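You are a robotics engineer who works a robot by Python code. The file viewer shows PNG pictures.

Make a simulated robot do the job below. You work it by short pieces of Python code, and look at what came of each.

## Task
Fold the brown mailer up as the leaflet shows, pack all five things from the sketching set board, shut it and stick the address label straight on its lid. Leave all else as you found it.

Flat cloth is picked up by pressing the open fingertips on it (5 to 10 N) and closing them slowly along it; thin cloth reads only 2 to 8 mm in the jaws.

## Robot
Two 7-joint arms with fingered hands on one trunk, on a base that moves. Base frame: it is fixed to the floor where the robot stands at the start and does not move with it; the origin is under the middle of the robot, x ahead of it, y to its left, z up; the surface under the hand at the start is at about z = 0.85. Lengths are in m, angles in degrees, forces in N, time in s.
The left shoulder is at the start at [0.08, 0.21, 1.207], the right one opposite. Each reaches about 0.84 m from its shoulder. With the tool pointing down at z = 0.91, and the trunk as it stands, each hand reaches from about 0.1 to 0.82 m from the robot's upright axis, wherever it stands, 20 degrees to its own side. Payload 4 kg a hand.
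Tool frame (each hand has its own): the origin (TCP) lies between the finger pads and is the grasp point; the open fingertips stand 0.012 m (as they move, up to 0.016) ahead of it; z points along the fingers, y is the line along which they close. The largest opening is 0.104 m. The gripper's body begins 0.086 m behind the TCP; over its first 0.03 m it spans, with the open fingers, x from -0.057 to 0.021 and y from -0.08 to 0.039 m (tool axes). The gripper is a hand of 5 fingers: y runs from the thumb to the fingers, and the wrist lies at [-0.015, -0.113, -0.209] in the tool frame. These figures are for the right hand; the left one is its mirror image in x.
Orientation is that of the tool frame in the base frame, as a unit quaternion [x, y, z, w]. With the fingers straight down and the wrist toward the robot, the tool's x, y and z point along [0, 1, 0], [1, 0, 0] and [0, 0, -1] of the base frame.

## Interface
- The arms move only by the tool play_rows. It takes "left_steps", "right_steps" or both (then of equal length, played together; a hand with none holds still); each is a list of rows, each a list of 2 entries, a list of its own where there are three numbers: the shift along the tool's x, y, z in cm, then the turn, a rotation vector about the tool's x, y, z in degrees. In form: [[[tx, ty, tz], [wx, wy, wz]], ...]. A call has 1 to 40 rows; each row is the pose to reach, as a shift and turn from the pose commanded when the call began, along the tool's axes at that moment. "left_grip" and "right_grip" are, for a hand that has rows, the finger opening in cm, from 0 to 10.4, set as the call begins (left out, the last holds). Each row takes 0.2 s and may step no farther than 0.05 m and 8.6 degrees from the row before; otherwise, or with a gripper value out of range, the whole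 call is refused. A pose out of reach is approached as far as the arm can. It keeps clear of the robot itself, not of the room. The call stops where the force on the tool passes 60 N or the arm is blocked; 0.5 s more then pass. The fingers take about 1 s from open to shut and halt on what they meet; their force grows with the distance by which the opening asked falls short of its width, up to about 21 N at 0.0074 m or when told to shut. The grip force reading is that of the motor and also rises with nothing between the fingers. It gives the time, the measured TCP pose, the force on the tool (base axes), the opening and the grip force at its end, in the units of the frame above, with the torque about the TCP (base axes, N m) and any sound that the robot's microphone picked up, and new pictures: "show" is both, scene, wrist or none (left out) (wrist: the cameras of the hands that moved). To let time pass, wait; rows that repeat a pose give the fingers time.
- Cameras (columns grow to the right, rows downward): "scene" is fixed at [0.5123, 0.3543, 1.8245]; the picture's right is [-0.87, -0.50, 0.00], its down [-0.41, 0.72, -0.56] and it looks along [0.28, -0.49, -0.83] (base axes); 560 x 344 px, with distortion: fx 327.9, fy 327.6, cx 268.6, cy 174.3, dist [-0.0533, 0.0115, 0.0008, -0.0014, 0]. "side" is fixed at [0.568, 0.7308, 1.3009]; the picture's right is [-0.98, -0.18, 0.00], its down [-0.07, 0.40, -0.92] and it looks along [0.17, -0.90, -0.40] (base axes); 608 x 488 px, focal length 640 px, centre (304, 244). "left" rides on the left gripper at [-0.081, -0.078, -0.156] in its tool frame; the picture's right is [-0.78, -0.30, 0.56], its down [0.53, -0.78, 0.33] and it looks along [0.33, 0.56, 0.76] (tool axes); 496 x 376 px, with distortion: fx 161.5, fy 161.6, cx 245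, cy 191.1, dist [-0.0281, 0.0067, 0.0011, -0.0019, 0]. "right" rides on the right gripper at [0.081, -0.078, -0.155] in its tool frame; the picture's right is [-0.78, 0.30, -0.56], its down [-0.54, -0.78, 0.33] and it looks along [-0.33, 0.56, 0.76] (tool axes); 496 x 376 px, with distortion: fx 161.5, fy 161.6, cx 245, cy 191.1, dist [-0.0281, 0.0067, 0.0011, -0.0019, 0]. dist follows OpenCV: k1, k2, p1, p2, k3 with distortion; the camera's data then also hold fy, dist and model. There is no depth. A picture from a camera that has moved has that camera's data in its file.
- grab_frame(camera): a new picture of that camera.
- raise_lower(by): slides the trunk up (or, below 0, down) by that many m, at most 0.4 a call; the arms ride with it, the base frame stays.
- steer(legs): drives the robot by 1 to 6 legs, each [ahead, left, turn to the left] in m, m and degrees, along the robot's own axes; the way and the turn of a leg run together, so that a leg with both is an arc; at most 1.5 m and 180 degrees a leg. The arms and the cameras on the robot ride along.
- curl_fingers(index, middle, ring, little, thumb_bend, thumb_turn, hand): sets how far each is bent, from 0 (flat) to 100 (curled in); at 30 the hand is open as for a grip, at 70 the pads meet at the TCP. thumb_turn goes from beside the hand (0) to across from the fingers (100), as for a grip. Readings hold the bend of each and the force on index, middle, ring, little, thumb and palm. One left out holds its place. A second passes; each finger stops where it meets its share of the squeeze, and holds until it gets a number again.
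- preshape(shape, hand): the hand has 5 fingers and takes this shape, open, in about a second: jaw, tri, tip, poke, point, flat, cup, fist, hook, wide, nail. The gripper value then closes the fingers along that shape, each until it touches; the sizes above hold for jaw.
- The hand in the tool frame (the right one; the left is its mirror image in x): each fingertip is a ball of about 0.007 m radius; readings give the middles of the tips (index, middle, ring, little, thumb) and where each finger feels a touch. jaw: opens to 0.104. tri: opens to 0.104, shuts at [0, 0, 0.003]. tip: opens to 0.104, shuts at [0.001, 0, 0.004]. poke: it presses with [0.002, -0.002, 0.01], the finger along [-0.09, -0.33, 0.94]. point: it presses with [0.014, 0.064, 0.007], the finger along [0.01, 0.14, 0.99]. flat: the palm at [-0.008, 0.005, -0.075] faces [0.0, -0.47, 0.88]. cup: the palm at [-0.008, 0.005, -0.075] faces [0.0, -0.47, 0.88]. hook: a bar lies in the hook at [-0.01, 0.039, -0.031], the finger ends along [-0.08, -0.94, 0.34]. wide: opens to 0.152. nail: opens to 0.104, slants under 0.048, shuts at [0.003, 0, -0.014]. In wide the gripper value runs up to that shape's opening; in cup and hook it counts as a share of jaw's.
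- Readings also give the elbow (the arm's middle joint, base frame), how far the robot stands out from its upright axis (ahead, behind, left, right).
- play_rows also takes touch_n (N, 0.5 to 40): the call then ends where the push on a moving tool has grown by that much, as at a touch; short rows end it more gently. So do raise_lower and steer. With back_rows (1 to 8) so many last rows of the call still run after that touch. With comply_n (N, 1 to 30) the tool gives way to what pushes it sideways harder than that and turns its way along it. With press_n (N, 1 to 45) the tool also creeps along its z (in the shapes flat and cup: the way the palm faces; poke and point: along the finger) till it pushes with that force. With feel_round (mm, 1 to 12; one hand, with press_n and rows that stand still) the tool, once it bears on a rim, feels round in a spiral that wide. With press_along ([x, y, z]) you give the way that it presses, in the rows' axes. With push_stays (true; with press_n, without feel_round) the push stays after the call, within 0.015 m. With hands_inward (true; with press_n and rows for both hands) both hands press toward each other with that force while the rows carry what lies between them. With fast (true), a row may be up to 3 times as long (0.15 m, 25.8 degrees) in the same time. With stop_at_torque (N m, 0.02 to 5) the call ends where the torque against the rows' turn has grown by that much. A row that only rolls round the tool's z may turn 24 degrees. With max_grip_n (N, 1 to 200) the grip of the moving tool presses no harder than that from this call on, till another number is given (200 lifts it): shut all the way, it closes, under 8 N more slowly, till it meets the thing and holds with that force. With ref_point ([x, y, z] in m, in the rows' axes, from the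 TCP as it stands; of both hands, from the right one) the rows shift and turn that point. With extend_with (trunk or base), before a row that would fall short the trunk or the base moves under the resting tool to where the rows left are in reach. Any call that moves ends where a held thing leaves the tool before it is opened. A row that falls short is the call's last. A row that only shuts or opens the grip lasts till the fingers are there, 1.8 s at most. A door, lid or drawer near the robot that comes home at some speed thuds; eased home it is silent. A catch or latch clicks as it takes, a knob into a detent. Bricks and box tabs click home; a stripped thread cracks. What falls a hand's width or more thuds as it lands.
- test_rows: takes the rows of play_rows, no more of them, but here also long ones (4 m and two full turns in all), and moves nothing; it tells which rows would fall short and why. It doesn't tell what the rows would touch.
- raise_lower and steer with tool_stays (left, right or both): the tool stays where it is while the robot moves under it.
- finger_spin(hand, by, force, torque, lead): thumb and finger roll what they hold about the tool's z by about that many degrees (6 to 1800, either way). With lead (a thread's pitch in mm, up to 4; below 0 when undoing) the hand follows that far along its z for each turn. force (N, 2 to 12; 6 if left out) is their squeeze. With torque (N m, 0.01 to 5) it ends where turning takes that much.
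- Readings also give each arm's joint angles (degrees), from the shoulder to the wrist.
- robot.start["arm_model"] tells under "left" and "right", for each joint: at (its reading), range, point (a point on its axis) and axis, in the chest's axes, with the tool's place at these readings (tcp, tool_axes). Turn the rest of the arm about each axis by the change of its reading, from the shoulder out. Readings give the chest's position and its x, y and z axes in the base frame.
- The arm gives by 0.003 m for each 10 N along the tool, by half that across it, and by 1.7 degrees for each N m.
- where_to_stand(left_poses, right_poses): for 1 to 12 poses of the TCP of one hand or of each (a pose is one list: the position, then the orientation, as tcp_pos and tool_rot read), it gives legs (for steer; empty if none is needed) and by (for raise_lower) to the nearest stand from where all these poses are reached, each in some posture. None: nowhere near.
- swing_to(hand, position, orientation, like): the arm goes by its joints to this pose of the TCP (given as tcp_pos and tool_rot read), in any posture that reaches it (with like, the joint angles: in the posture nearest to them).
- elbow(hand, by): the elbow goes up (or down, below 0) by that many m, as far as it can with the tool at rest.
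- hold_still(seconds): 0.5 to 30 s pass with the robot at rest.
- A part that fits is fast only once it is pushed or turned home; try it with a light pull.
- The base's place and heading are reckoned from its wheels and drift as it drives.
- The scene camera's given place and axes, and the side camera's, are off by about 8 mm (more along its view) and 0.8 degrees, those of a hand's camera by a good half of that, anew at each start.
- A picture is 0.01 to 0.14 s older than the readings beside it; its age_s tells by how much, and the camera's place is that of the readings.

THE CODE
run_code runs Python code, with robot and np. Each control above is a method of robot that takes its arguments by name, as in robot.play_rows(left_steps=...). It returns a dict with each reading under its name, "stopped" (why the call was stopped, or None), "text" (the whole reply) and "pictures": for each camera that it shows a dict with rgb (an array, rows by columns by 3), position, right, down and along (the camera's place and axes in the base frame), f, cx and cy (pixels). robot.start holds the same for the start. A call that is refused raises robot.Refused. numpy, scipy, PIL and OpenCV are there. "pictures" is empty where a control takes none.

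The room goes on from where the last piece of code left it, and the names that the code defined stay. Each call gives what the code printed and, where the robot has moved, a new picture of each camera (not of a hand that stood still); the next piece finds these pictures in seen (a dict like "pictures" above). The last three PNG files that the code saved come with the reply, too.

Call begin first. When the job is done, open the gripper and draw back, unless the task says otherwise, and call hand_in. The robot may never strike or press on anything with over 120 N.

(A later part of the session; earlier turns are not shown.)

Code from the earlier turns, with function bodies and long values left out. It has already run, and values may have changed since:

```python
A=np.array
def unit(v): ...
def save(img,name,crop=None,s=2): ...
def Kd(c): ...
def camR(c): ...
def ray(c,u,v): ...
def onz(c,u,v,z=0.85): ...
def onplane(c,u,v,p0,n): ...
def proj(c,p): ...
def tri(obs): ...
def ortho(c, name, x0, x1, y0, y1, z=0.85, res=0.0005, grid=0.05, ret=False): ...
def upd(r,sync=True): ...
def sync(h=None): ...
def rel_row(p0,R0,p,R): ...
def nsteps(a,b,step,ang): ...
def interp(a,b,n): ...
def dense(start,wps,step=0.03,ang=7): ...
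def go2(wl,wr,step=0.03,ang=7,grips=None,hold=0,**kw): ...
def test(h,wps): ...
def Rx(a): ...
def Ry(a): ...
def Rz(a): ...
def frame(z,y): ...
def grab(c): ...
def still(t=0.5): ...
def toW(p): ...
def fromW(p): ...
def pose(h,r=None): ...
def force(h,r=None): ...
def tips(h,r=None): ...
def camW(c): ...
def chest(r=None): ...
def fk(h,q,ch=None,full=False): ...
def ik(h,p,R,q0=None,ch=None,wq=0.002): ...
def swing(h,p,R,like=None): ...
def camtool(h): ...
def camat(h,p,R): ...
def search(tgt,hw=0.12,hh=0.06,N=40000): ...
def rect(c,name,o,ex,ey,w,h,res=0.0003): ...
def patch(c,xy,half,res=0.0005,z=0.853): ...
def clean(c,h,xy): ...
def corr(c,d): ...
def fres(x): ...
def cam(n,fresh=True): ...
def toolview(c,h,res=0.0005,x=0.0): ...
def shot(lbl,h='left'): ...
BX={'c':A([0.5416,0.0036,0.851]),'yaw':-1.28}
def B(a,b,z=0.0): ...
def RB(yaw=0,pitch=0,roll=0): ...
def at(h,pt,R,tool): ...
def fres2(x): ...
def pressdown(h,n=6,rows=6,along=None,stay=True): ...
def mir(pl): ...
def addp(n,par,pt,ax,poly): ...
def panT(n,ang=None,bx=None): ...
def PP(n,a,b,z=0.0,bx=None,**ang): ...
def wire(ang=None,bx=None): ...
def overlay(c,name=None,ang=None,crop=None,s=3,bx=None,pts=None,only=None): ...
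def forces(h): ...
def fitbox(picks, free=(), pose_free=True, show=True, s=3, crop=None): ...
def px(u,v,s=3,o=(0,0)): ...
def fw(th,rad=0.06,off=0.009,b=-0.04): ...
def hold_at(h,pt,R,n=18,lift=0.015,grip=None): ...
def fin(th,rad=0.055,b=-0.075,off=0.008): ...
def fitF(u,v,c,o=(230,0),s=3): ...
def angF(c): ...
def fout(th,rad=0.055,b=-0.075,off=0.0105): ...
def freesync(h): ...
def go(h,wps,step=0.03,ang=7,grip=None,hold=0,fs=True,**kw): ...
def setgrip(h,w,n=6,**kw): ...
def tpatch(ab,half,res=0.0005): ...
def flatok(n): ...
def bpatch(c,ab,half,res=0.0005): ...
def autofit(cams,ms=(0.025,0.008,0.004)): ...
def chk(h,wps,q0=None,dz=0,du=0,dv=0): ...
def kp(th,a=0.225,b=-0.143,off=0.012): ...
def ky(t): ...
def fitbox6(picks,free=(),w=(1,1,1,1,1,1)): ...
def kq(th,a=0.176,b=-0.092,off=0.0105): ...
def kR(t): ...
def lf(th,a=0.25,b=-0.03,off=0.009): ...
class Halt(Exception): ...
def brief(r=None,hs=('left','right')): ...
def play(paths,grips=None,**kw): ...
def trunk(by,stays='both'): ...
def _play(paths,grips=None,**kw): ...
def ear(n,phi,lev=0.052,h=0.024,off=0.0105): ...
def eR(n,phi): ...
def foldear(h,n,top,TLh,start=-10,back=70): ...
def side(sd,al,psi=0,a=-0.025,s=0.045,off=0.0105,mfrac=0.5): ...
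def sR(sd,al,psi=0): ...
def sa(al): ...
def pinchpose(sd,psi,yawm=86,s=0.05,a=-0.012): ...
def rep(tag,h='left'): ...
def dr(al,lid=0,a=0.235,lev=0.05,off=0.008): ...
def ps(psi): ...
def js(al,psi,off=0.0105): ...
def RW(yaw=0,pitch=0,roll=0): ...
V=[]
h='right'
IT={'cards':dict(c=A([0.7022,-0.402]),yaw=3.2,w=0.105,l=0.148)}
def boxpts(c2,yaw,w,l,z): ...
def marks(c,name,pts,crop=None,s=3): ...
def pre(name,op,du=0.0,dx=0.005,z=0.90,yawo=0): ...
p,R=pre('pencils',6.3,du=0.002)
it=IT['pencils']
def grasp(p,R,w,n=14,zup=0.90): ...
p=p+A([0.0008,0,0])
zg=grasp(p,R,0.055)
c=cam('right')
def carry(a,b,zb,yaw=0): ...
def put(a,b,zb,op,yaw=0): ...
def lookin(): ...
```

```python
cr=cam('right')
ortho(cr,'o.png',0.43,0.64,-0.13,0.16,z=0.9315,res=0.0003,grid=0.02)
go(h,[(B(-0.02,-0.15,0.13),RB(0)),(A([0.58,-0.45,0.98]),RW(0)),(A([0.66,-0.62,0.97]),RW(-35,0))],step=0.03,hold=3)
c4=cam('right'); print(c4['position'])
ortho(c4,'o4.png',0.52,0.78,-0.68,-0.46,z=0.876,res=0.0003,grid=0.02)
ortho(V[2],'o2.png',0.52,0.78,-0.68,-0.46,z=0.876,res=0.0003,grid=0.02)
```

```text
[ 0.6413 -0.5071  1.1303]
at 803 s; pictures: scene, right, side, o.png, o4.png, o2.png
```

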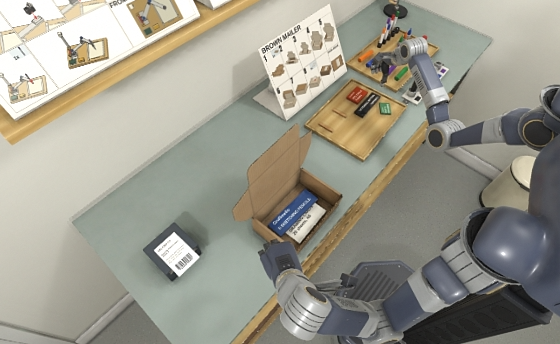

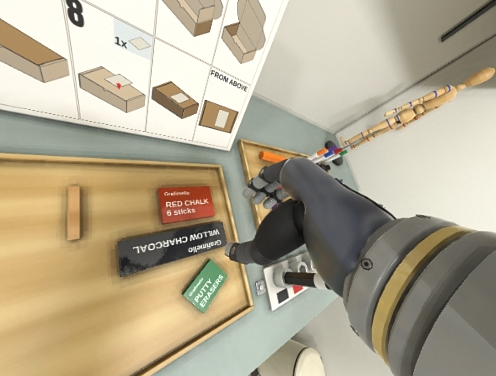

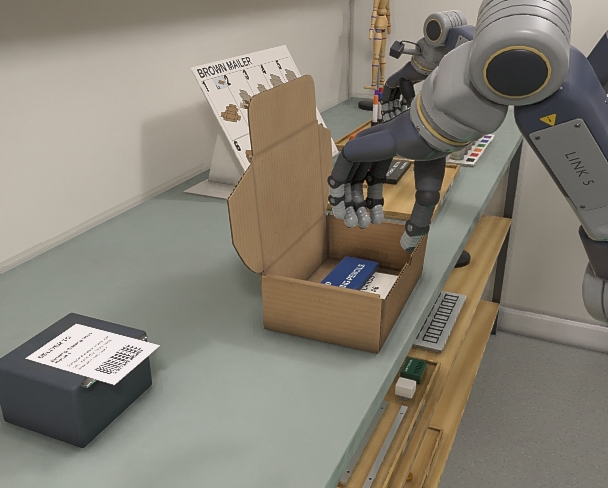

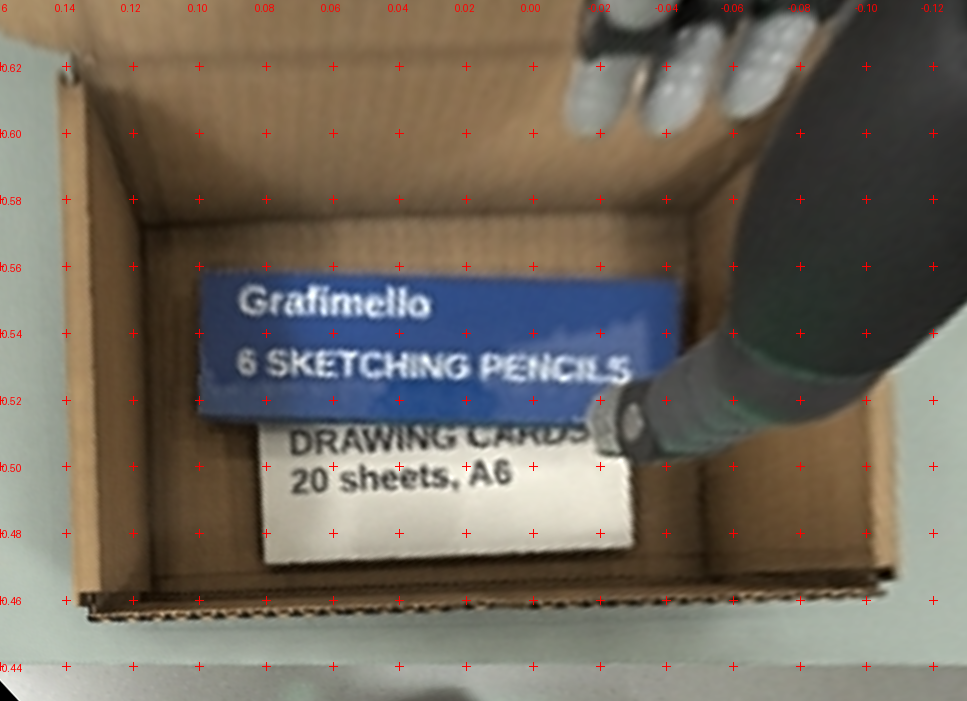

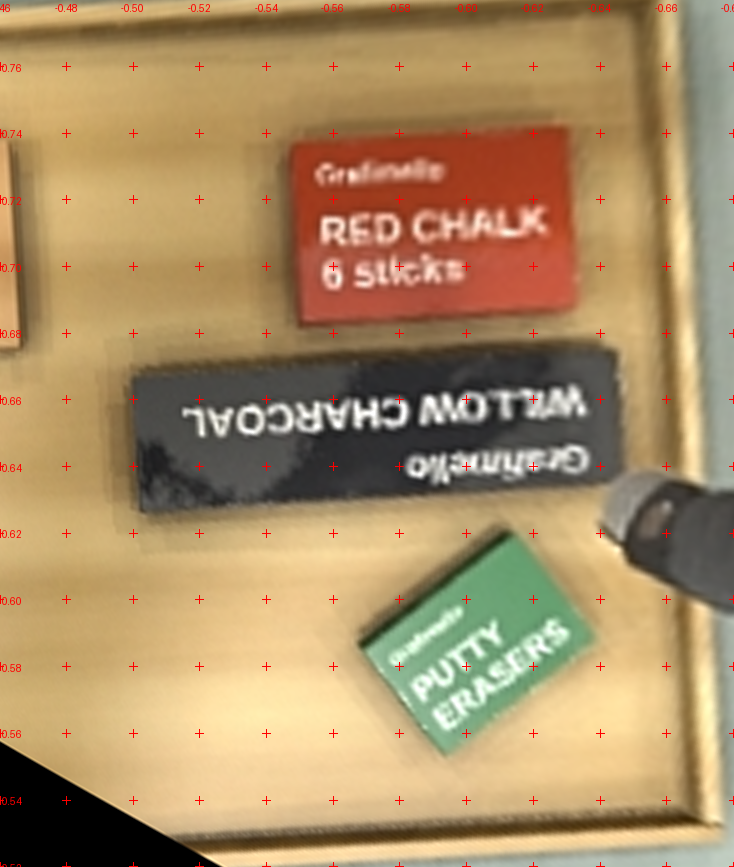

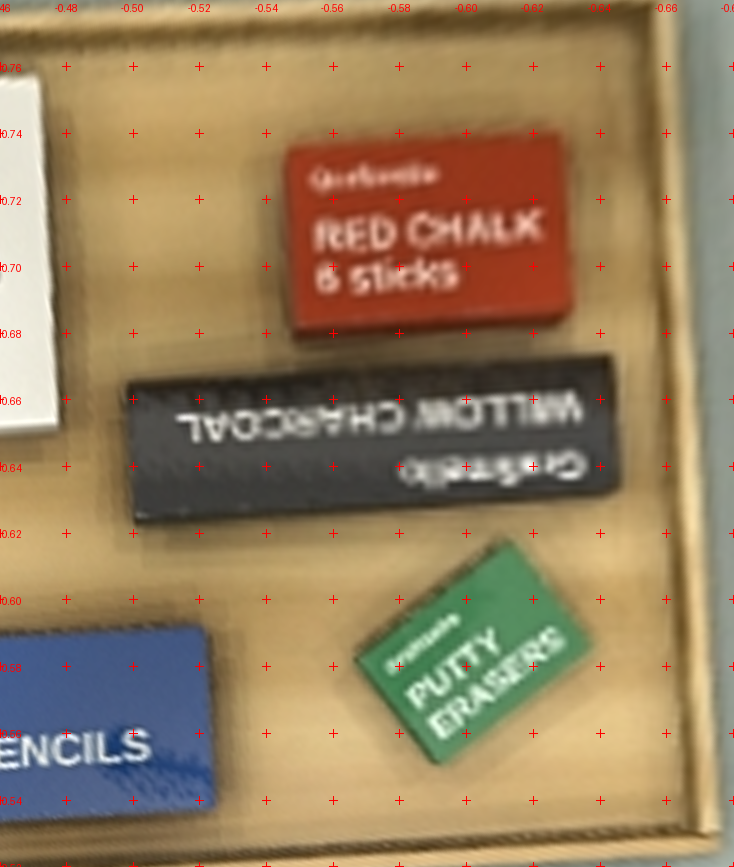

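```python
BX['c']=A([0.542,0.015,0.8535]); BX['yaw']=1.8
IT['coal']=dict(c=A([0.6505,-0.5735]),yaw=3.2,w=0.041,l=0.1455)
IT['chalk']=dict(c=A([0.7125,-0.590]),yaw=3.5,w=0.055,l=0.084)
IT['eras']=dict(c=A([0.587,-0.6037]),yaw=37.4,w=0.040,l=0.057)
p,R=pre('coal',5,dx=0.0625,z=0.93); print(p)
go(h,[(p,R)],step=0.025,grip=5.0)
go(h,[(A([*p[:2],0.884]),R)],step=0.008,hold=1)
go(h,[(A([*p[:2],0.8735]),R)],step=0.002,touch_n=2.5,hold=1); rep('down',h)
setgrip(h,2,6,max_grip_n=8); rep('grip',h)
d=R@A([0.066,-0.007,0])
go(h,[(A([*p[:2],0.874])+d,R)],step=0.005,hold=2); rep('slid',h)
setgrip(h,5.0,5,max_grip_n=200)
go(h,[(A([*p[:2],0.90])+d,R)],step=0.006)
IT['coal']['c']=IT['coal']['c']+d[:2]
p,R=pre('coal',5,dx=0.005,z=0.90); go(h,[(p,R)],step=0.015,hold=3)
it=IT['coal']; c=cam('right')
marks(c,'r.png',boxpts(it['c'],it['yaw'],it['w'],it['l'],0.875)+list(tips(h))+[A([*t[:2],0.868]) for t in tips(h)],crop=(100,90,400,330),s=3)
ortho(c,'o4.png',0.56,0.76,-0.62,-0.40,z=0.875,res=0.0003,grid=0.02); print(it,p)
```

```text
[ 0.647  -0.5111  0.93  ]
down 0.0495 [ 0.3 -0.   1.1] [0.0, 0.0, 0.0, 0.1, 0.1, 0.1] idx [ 0.123 -0.52   0.018] thumb [ 0.058 -0.528  0.019]
grip 0.0326 [ 0.1 -0.   2.8] [2.5, 1.5, 0.1, 0.0, 3.8, 0.0] idx [ 0.113 -0.522  0.023] thumb [ 0.07  -0.529  0.024]
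slid 0.0293 [ 0.2 -1.8  6. ] [1.7, 5.6, 0.0, 0.0, 5.6, 0.1] idx [ 0.105 -0.459  0.022] thumb [ 0.064 -0.466  0.023]
{'c': array([ 0.6398, -0.508 ]), 'yaw': 3.2, 'w': 0.041, 'l': 0.1455} [ 0.6395 -0.503   0.9   ]
at 818 s; pictures: scene, right, side, r.png, o4.png
```

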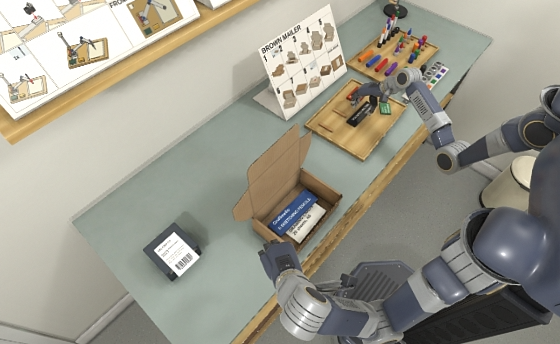

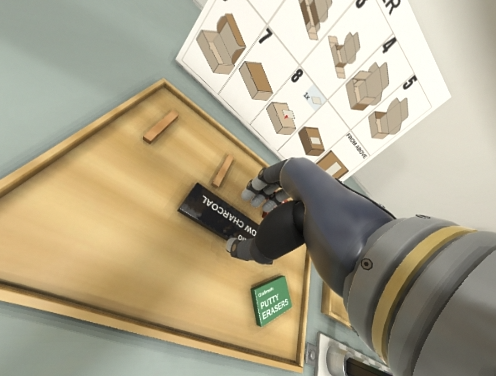

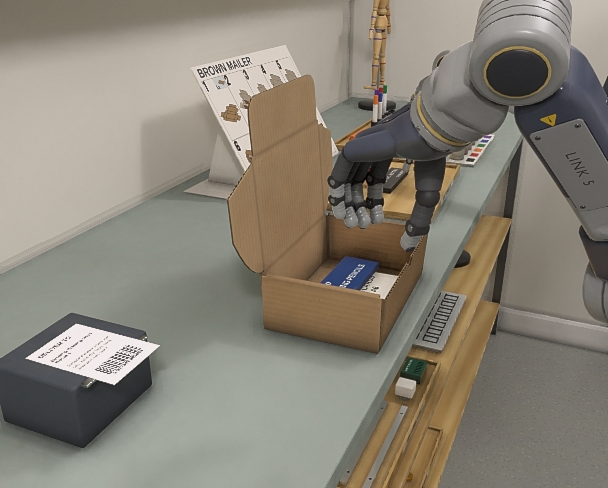

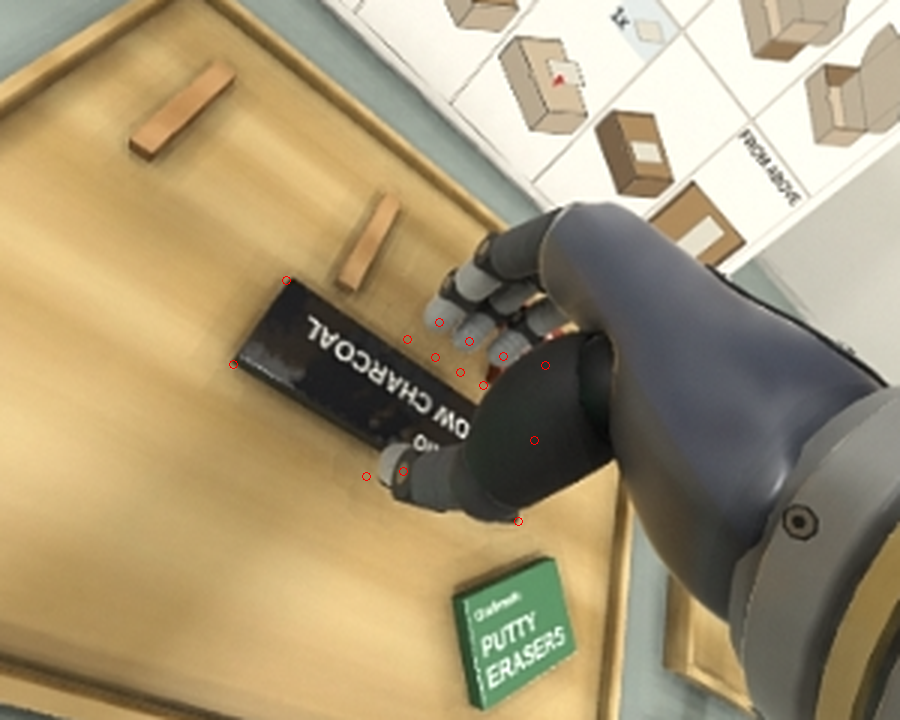

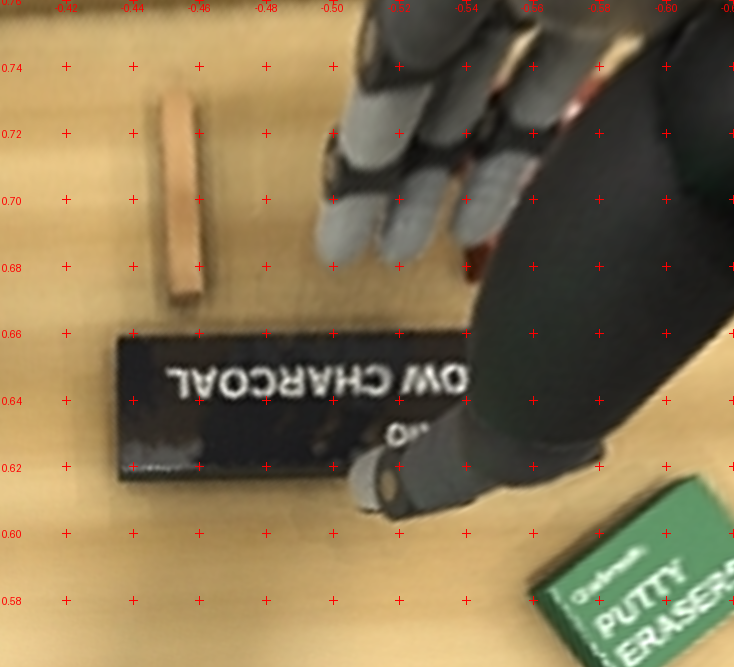

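```python
IT['coal'].update(c=A([0.640,-0.508]),yaw=1.5)
p,R=pre('coal',5,dx=0.005,z=0.90)
zg=grasp(p,R,0.041,n=12)
it=IT['coal']; c=cam('right'); marks(c,'r.png',boxpts(it['c'],it['yaw'],it['w'],it['l'],0.873+0.9-zg)+list(tips(h)),crop=(100,90,400,330),s=3)
```

```text
!! right off by 0.006 | stopped in row 8 (right hand): the force on the tool changed by as much as was asked; the 
right p [ 0.642  -0.5014  0.8697] F [0.1 0.4 1.4] w 0.05 ff [0.8, 0.3, 0.1, 0.0, 0.1, 0.1] q [15, 27, 7, 72, 12, -66, -26] touch [[0.676, -0.49, 0.857]]
grip 0.0368 [ 0.  -0.1  0.1] [6.6, 3.4, 1.8, 0.1, 11.7, 0.0] idx [ 0.105 -0.517  0.015] thumb [ 0.053 -0.522  0.015]
[0.8683 0.8694 0.8722 0.8845 0.869 ]
right p [ 0.6401 -0.5028  0.8982] F [-0.3 -0.1 -0.2] w 0.0372 ff [6.1, 3.1, 2.2, 0.0, 11.3, 0.1] q [15, 28, 7, 76, 12, -70, -25] touch [[0.661, -0.496, 0.894], [0.66, -0.513, 0.894], [0.66, -0.529, 0.897], [0.619, -0.503, 0.895]]
at 827 s; pictures: scene, right, side, r.png
```

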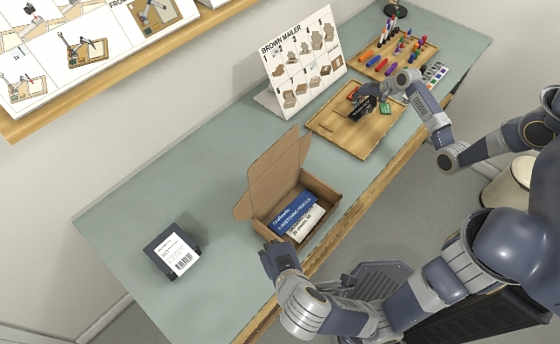

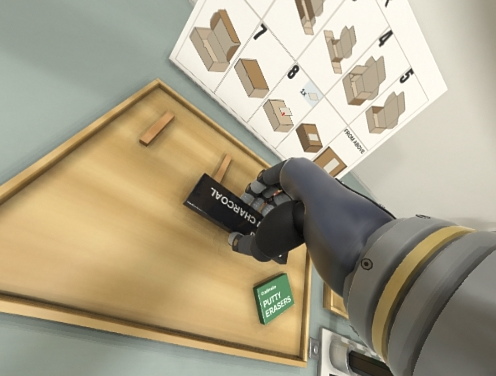

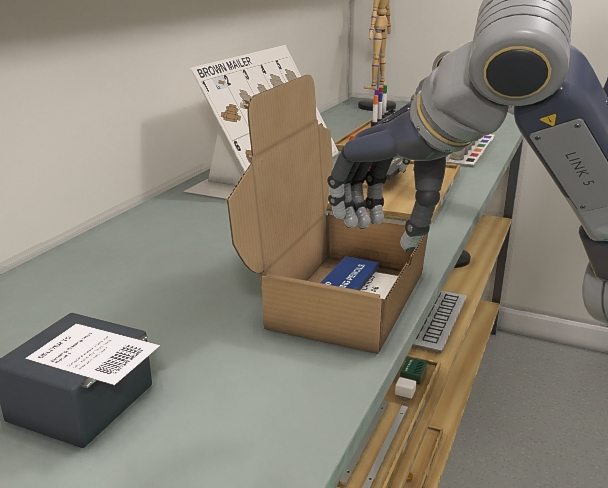

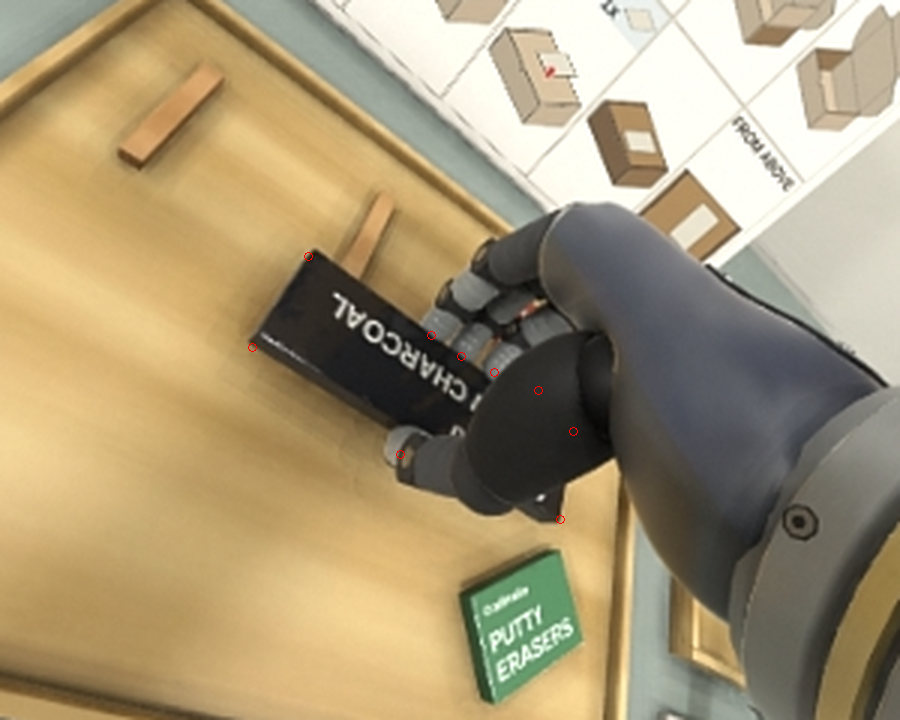

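```python
carry(-0.038,0.003,0.0315,yaw=-1.5)
put(-0.038,0.003,0.0315,4.6,yaw=-1.5)
lookin()
```

```text
above 0.0353 [-0.1  0.  -0.2] [6.4, 3.4, 1.5, 0.0, 11.1, 0.0] idx [-0.01   0.009  0.035] thumb [-0.062  0.004  0.036]
!! right off by 0.004 | stopped in row 6 (right hand): the force on the tool changed by as much as was asked; the 
down 0.0342 [0.1 0.3 0.9] [7.6, 3.0, 1.2, 0.1, 11.9, 0.0] idx [-0.014  0.009  0.027] thumb [-0.066  0.005  0.029]
right p [0.5028 0.0168 0.8848] F [0.1 0.3 0.9] w 0.0342 ff [7.6, 3.0, 1.2, 0.1, 11.9, 0.0] q [-46, 37, -19, 63, -22, -80, 64] touch [[0.524, 0.023, 0.88], [0.523, 0.006, 0.881], [0.523, -0.011, 0.883], [0.482, 0.018, 0.882]]
open 0.0475 [ 0.9 -0.1  0. ] [0.1, 0.0, 0.0, 0.0, 0.8, 0.1] idx [-0.007  0.008  0.028] thumb [-0.072  0.005  0.028]
at 842 s; pictures: scene, right, side, l.png, o.png
```

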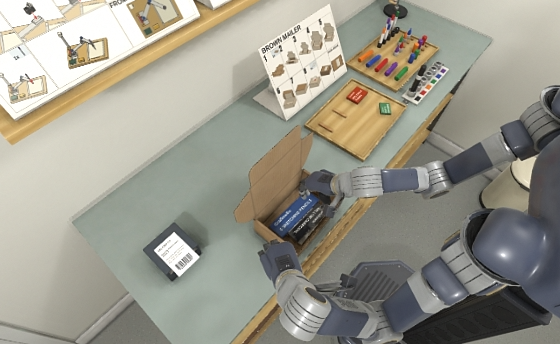

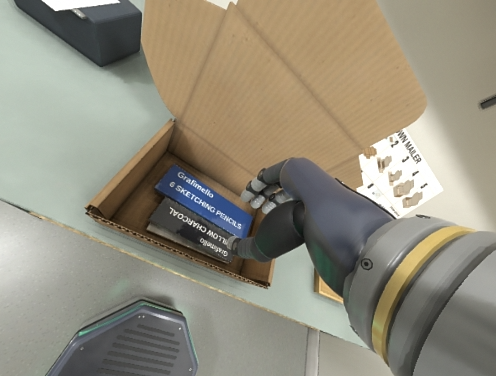

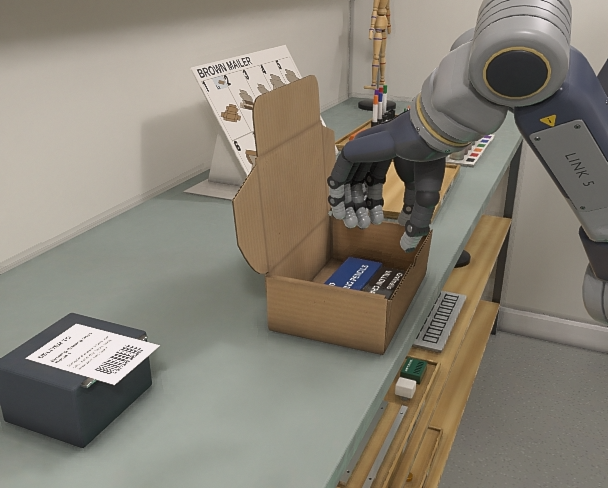

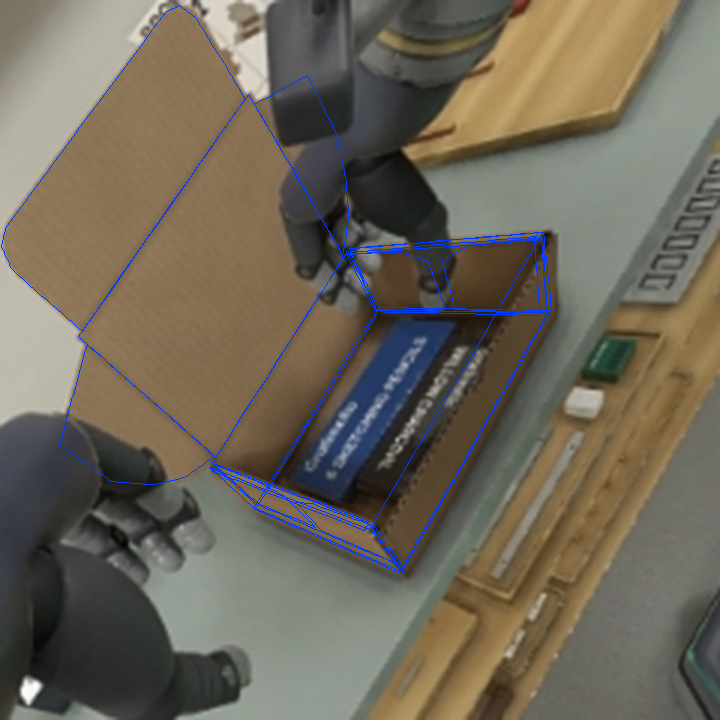

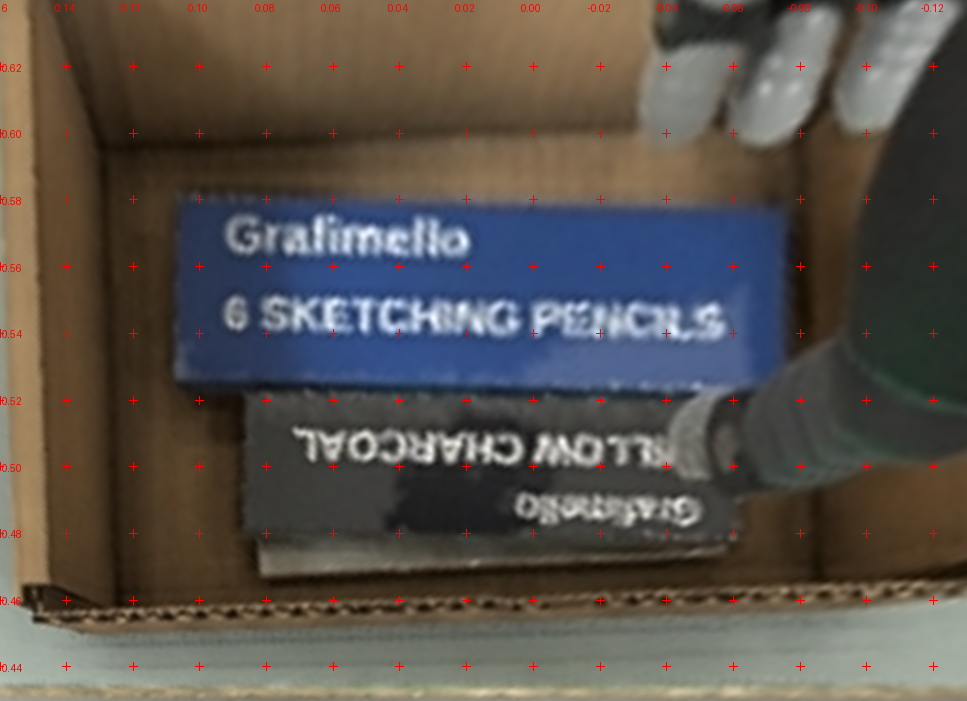

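```python
BX['c']=A([0.5362,0.015,0.8535])
p,R=pre('chalk',6.6,dx=0.005,z=0.90)
go(h,[(B(-0.02,-0.15,0.13),RB(0)),(A([0.60,-0.42,0.98]),RW(2)),(A([*p[:2],0.94]),R),(p,R)],step=0.025,grip=6.6,hold=3)
it=IT['chalk']; c=cam('right')
marks(c,'r0.png',boxpts(it['c'],it['yaw'],it['w'],it['l'],0.872)+list(tips(h))+[A([*t[:2],0.866]) for t in tips(h)],crop=(130,120,370,300),s=4); brief(hs=(h,))
```

```text
right p [ 0.7134 -0.5855  0.9   ] F [ 0.2  0.1 -0.2] w 0.0686 ff [0.0, 0.0, 0.1, 0.0, 0.0, 0.0] q [23, 49, 10, 44, 15, -62, -38] touch []
at 849 s; pictures: scene, right, side, r0.png
```

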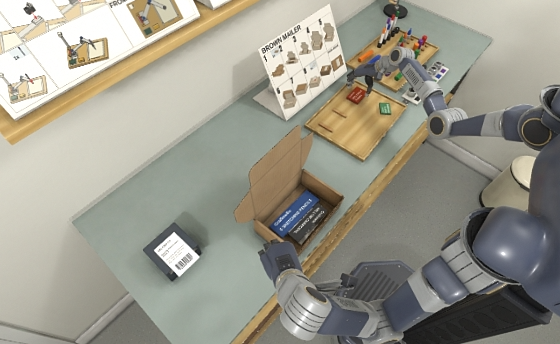

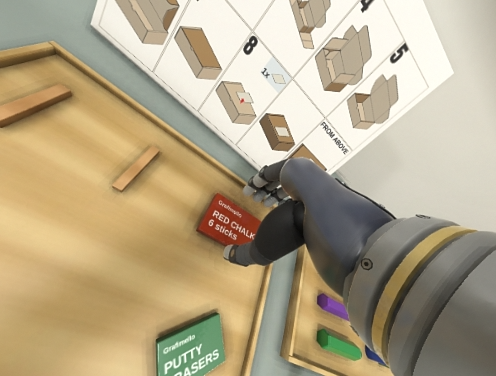

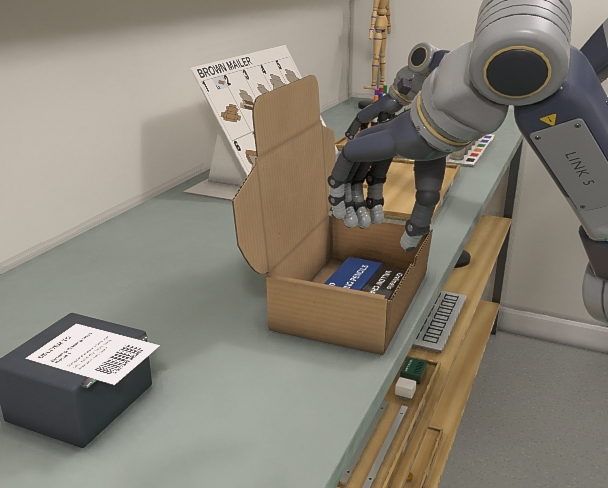

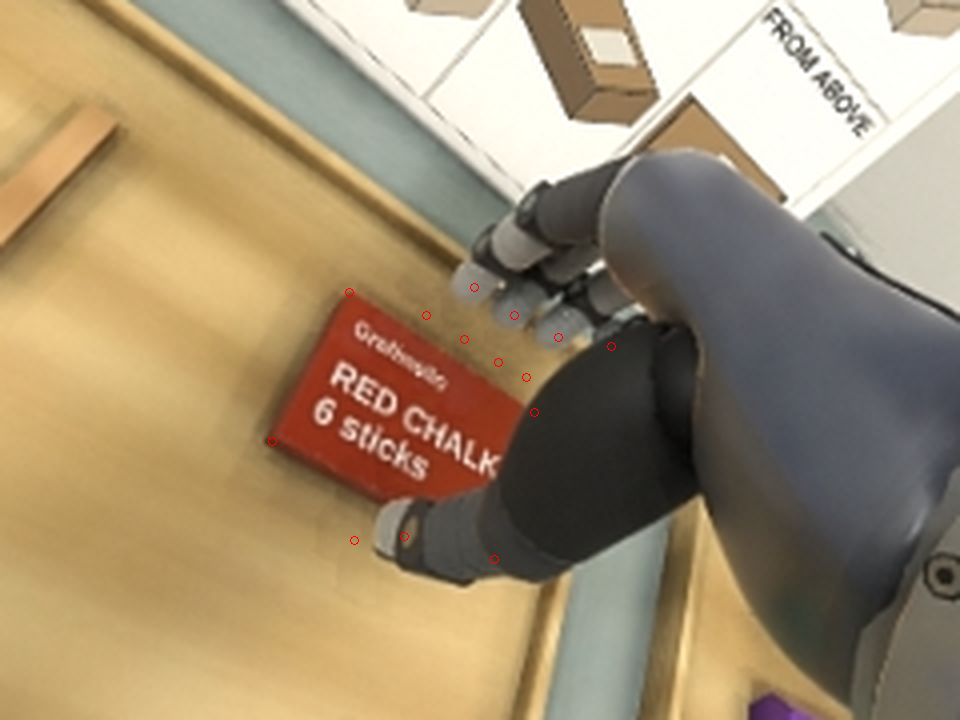

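```python
zg=grasp(p,R,0.055,n=13); print(zg)
c=cam('right'); marks(c,'r.png',boxpts(it['c'],it['yaw'],it['w'],it['l'],0.872+0.9-zg)+list(tips(h)),crop=(130,120,370,300),s=4)
```

```text
!! right off by 0.007 | stopped in row 8 (right hand): the force on the tool changed by as much as was asked; the 
right p [ 0.7136 -0.5853  0.8705] F [ 0.2 -0.2  1.1] w 0.0563 ff [0.0, 0.1, 0.1, 0.1, 0.4, 0.1] q [23, 49, 10, 39, 16, -57, -40] touch [[0.682, -0.585, 0.864]]
grip 0.0484 [-0.1 -0.1  0.1] [6.9, 4.8, 1.5, 0.1, 13.1, 0.0] idx [ 0.189 -0.599  0.013] thumb [ 0.123 -0.606  0.014]
[0.8669 0.867  0.8691 0.8838 0.8678]
right p [ 0.7118 -0.5839  0.8985] F [-0.2 -0.1 -0.4] w 0.0487 ff [6.3, 4.9, 1.4, 0.0, 12.6, 0.1] q [23, 49, 9, 45, 14, -62, -37] touch [[0.738, -0.576, 0.894], [0.739, -0.594, 0.895], [0.739, -0.609, 0.898], [0.683, -0.586, 0.895]]
0.8706
at 858 s; pictures: scene, right, side, r.png
```

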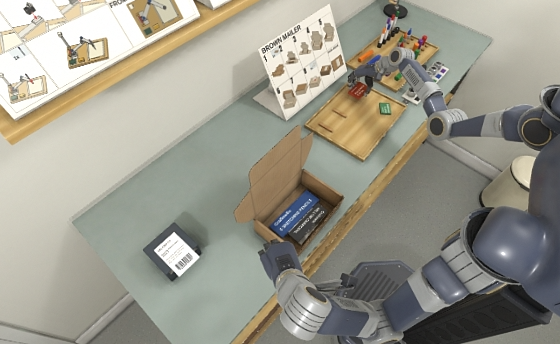

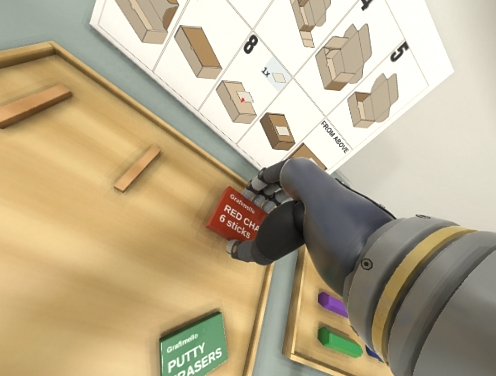

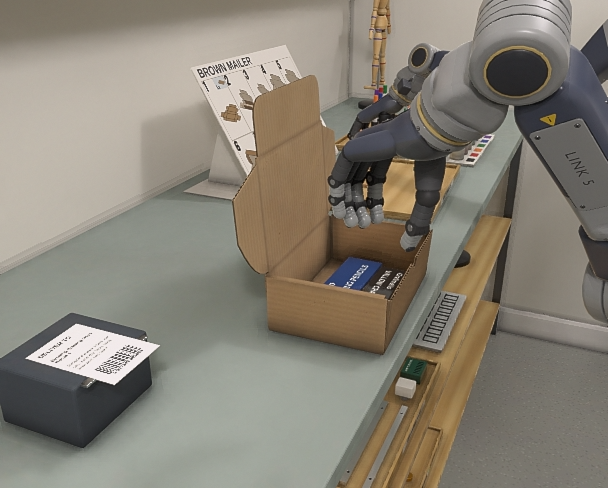

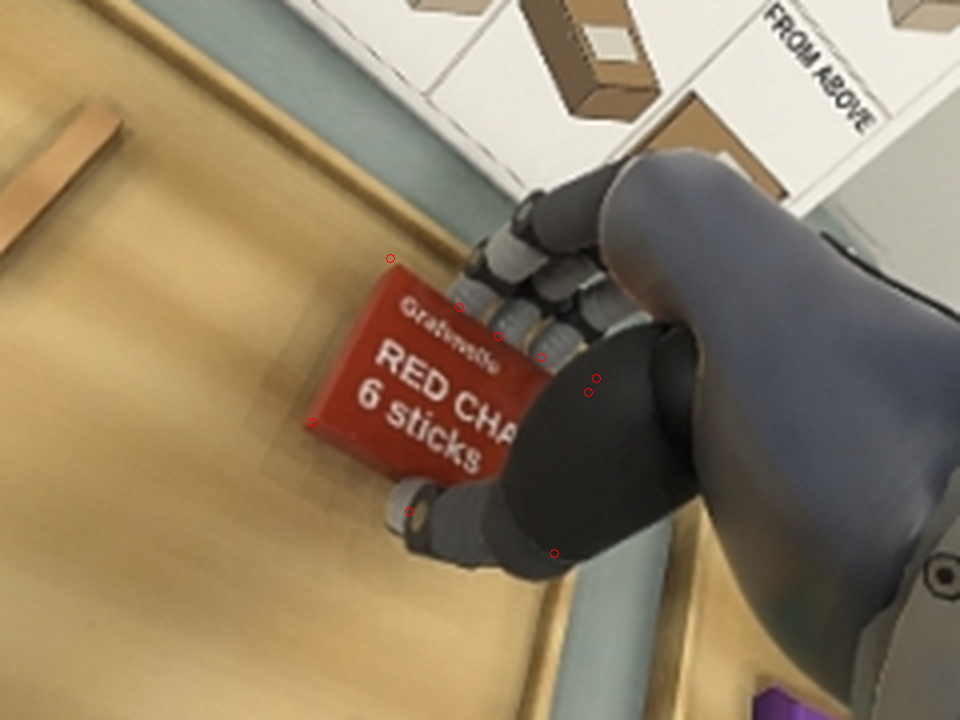

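```python
carry(0.013,-0.033,0.0355,yaw=-1)
put(0.013,-0.033,0.0355,5.8,yaw=-1)
lookin()
```

```text
above 0.0476 [-0.  -0.3 -1.2] [6.0, 5.2, 1.1, 0.0, 12.4, 0.0] idx [ 0.045 -0.027  0.039] thumb [-0.02  -0.031  0.04 ]
down 0.0476 [-0.7  0.2  0.4] [6.0, 5.2, 1.0, 0.0, 13.3, 0.0] idx [ 0.047 -0.028  0.028] thumb [-0.019 -0.032  0.028]
right p [ 0.5525 -0.0173  0.8848] F [-0.7  0.2  0.4] w 0.0476 ff [6.0, 5.2, 1.0, 0.0, 13.3, 0.0] q [-40, 37, -16, 62, -20, -76, 56] touch [[0.579, -0.012, 0.881], [0.579, -0.028, 0.88], [0.578, -0.044, 0.885], [0.524, -0.018, 0.881]]
open 0.0609 [0.2 0.1 0.1] [0.0, 0.0, 0.0, 0.1, 0.3, 0.1] idx [ 0.051 -0.028  0.028] thumb [-0.023 -0.032  0.027]
at 874 s; pictures: scene, right, side, l.png, o.png
```

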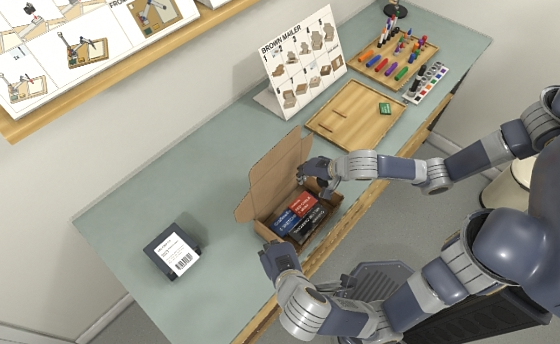

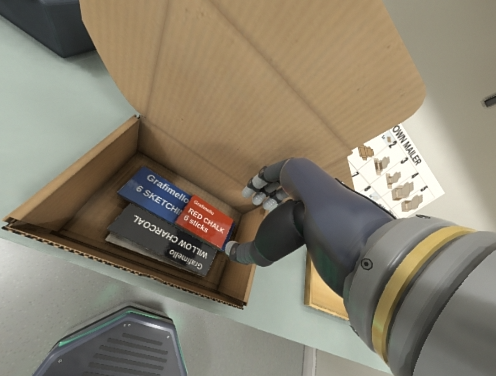

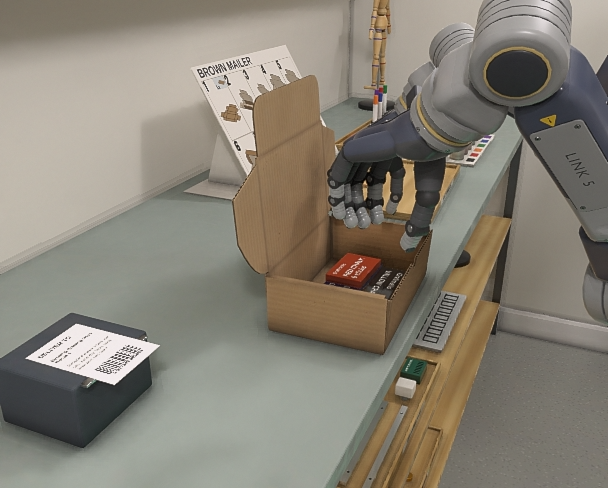

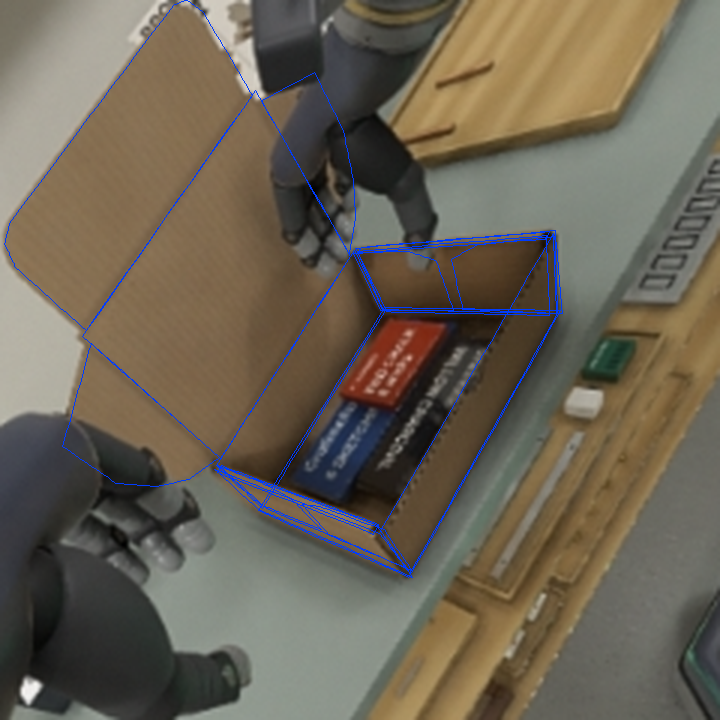

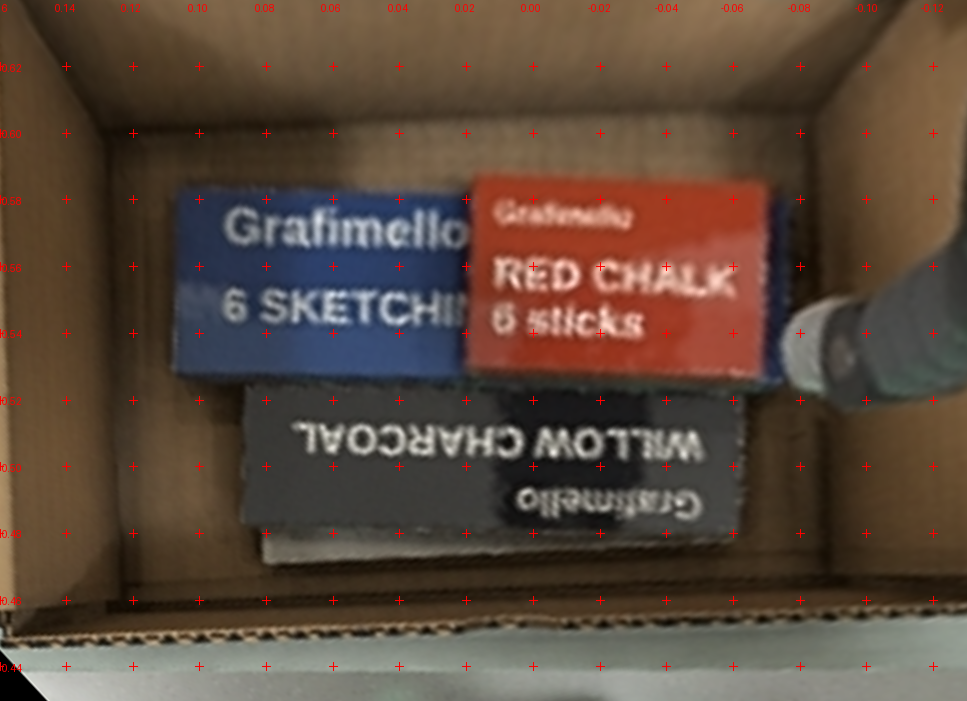

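```python
IT['eras']=dict(c=A([0.587,-0.6037]),yaw=37.4-90,w=0.057,l=0.040)
p,R=pre('eras',6.8,dx=0.006,z=0.90)
chk(h,[(p,R),(B(0.013,0.05,0.033),RB(0))])
go(h,[(B(-0.02,-0.15,0.13),RB(0)),(A([0.56,-0.42,0.98]),RW(-20)),(A([*p[:2],0.94]),R),(p,R)],step=0.025,grip=6.8,hold=3)
it=IT['eras']; c=cam('right')
marks(c,'r0.png',boxpts(it['c'],it['yaw'],it['w'],it['l'],0.872)+list(tips(h))+[A([*t[:2],0.866]) for t in tips(h)],crop=(130,120,370,300),s=4); brief(hs=(h,))
```

```text
r [ 0.592 -0.6    0.9  ] err 0.0000 0.0 [ 12.  27.  12.  79. -23. -72.  28.] elb [ 0.25 -0.4   1.01] wr [ 0.51 -0.52  1.11]
r [0.548 0.065 0.887] err 0.0000 0.0 [-44.  53. -32.  39.  -9. -71.  68.] elb [ 0.31 -0.23  1.09] wr [0.43 0.05 1.1 ]
right p [ 0.5907 -0.5996  0.8976] F [ 0.1 -0.  -0.1] w 0.067 ff [0.0, 0.0, 0.0, 0.0, 0.1, 0.1] q [11, 26, 14, 80, -23, -72, 28] touch []
at 881 s; pictures: scene, right, side, r0.png
```

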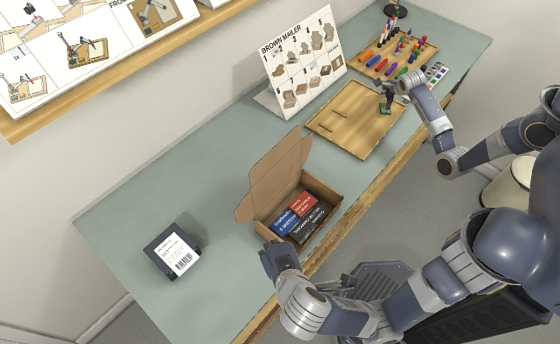

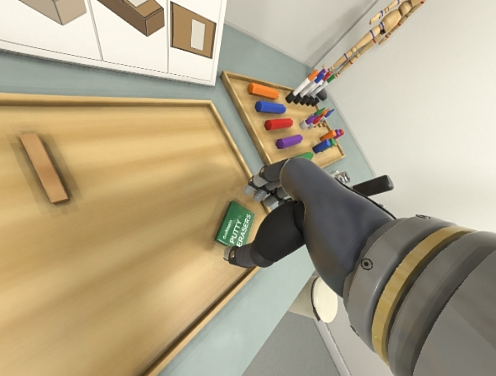

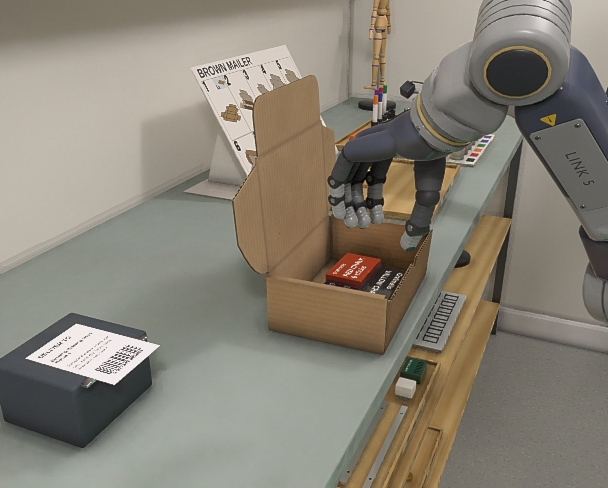

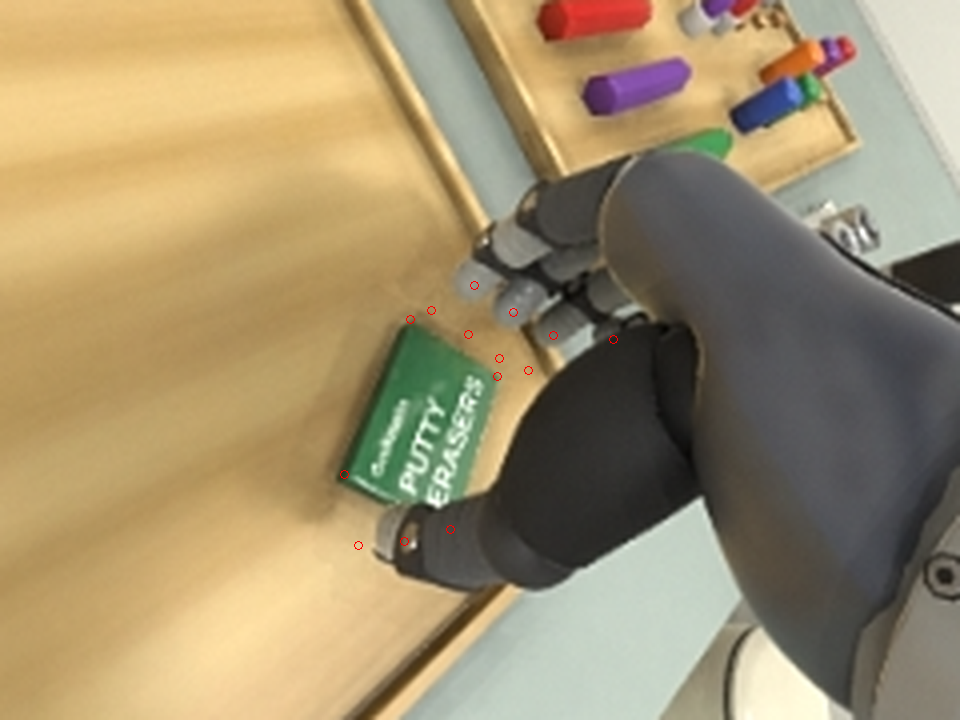

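```python
p,R=pre('eras',6.8,dx=-0.001,z=0.90)
go(h,[(p,R)],step=0.005)
zg=grasp(p,R,0.066,n=11); print(zg)
c=cam('right'); marks(c,'r.png',boxpts(it['c'],it['yaw'],it['w'],it['l'],0.872+0.9-zg)+list(tips(h)),crop=(130,120,370,300),s=4)
```

```text
!! right off by 0.006 | stopped in row 9 (right hand): the force on the tool changed by as much as was asked; the 
right p [ 0.5879 -0.6049  0.8696] F [-0.  -0.   1.4] w 0.0672 ff [0.0, 1.4, 0.1, 0.1, 0.1, 0.0] q [12, 24, 14, 77, -23, -68, 29] touch [[0.607, -0.643, 0.857]]
grip 0.0535 [0.  0.2 0.3] [5.8, 3.4, 1.6, 0.0, 10.4, 0.0] idx [ 0.053 -0.643  0.013] thumb [ 0.008 -0.59   0.015]
[0.8663 0.8674 0.8711 0.8833 0.8689]
right p [ 0.5861 -0.6046  0.9011] F [-0.2 -0.2 -0.2] w 0.0537 ff [5.7, 3.6, 1.3, 0.0, 10.1, 0.0] q [12, 26, 14, 81, -22, -73, 26] touch [[0.608, -0.624, 0.897], [0.595, -0.634, 0.897], [0.585, -0.642, 0.897], [0.567, -0.58, 0.897]]
0.8714
at 890 s; pictures: scene, right, side, r.png
```

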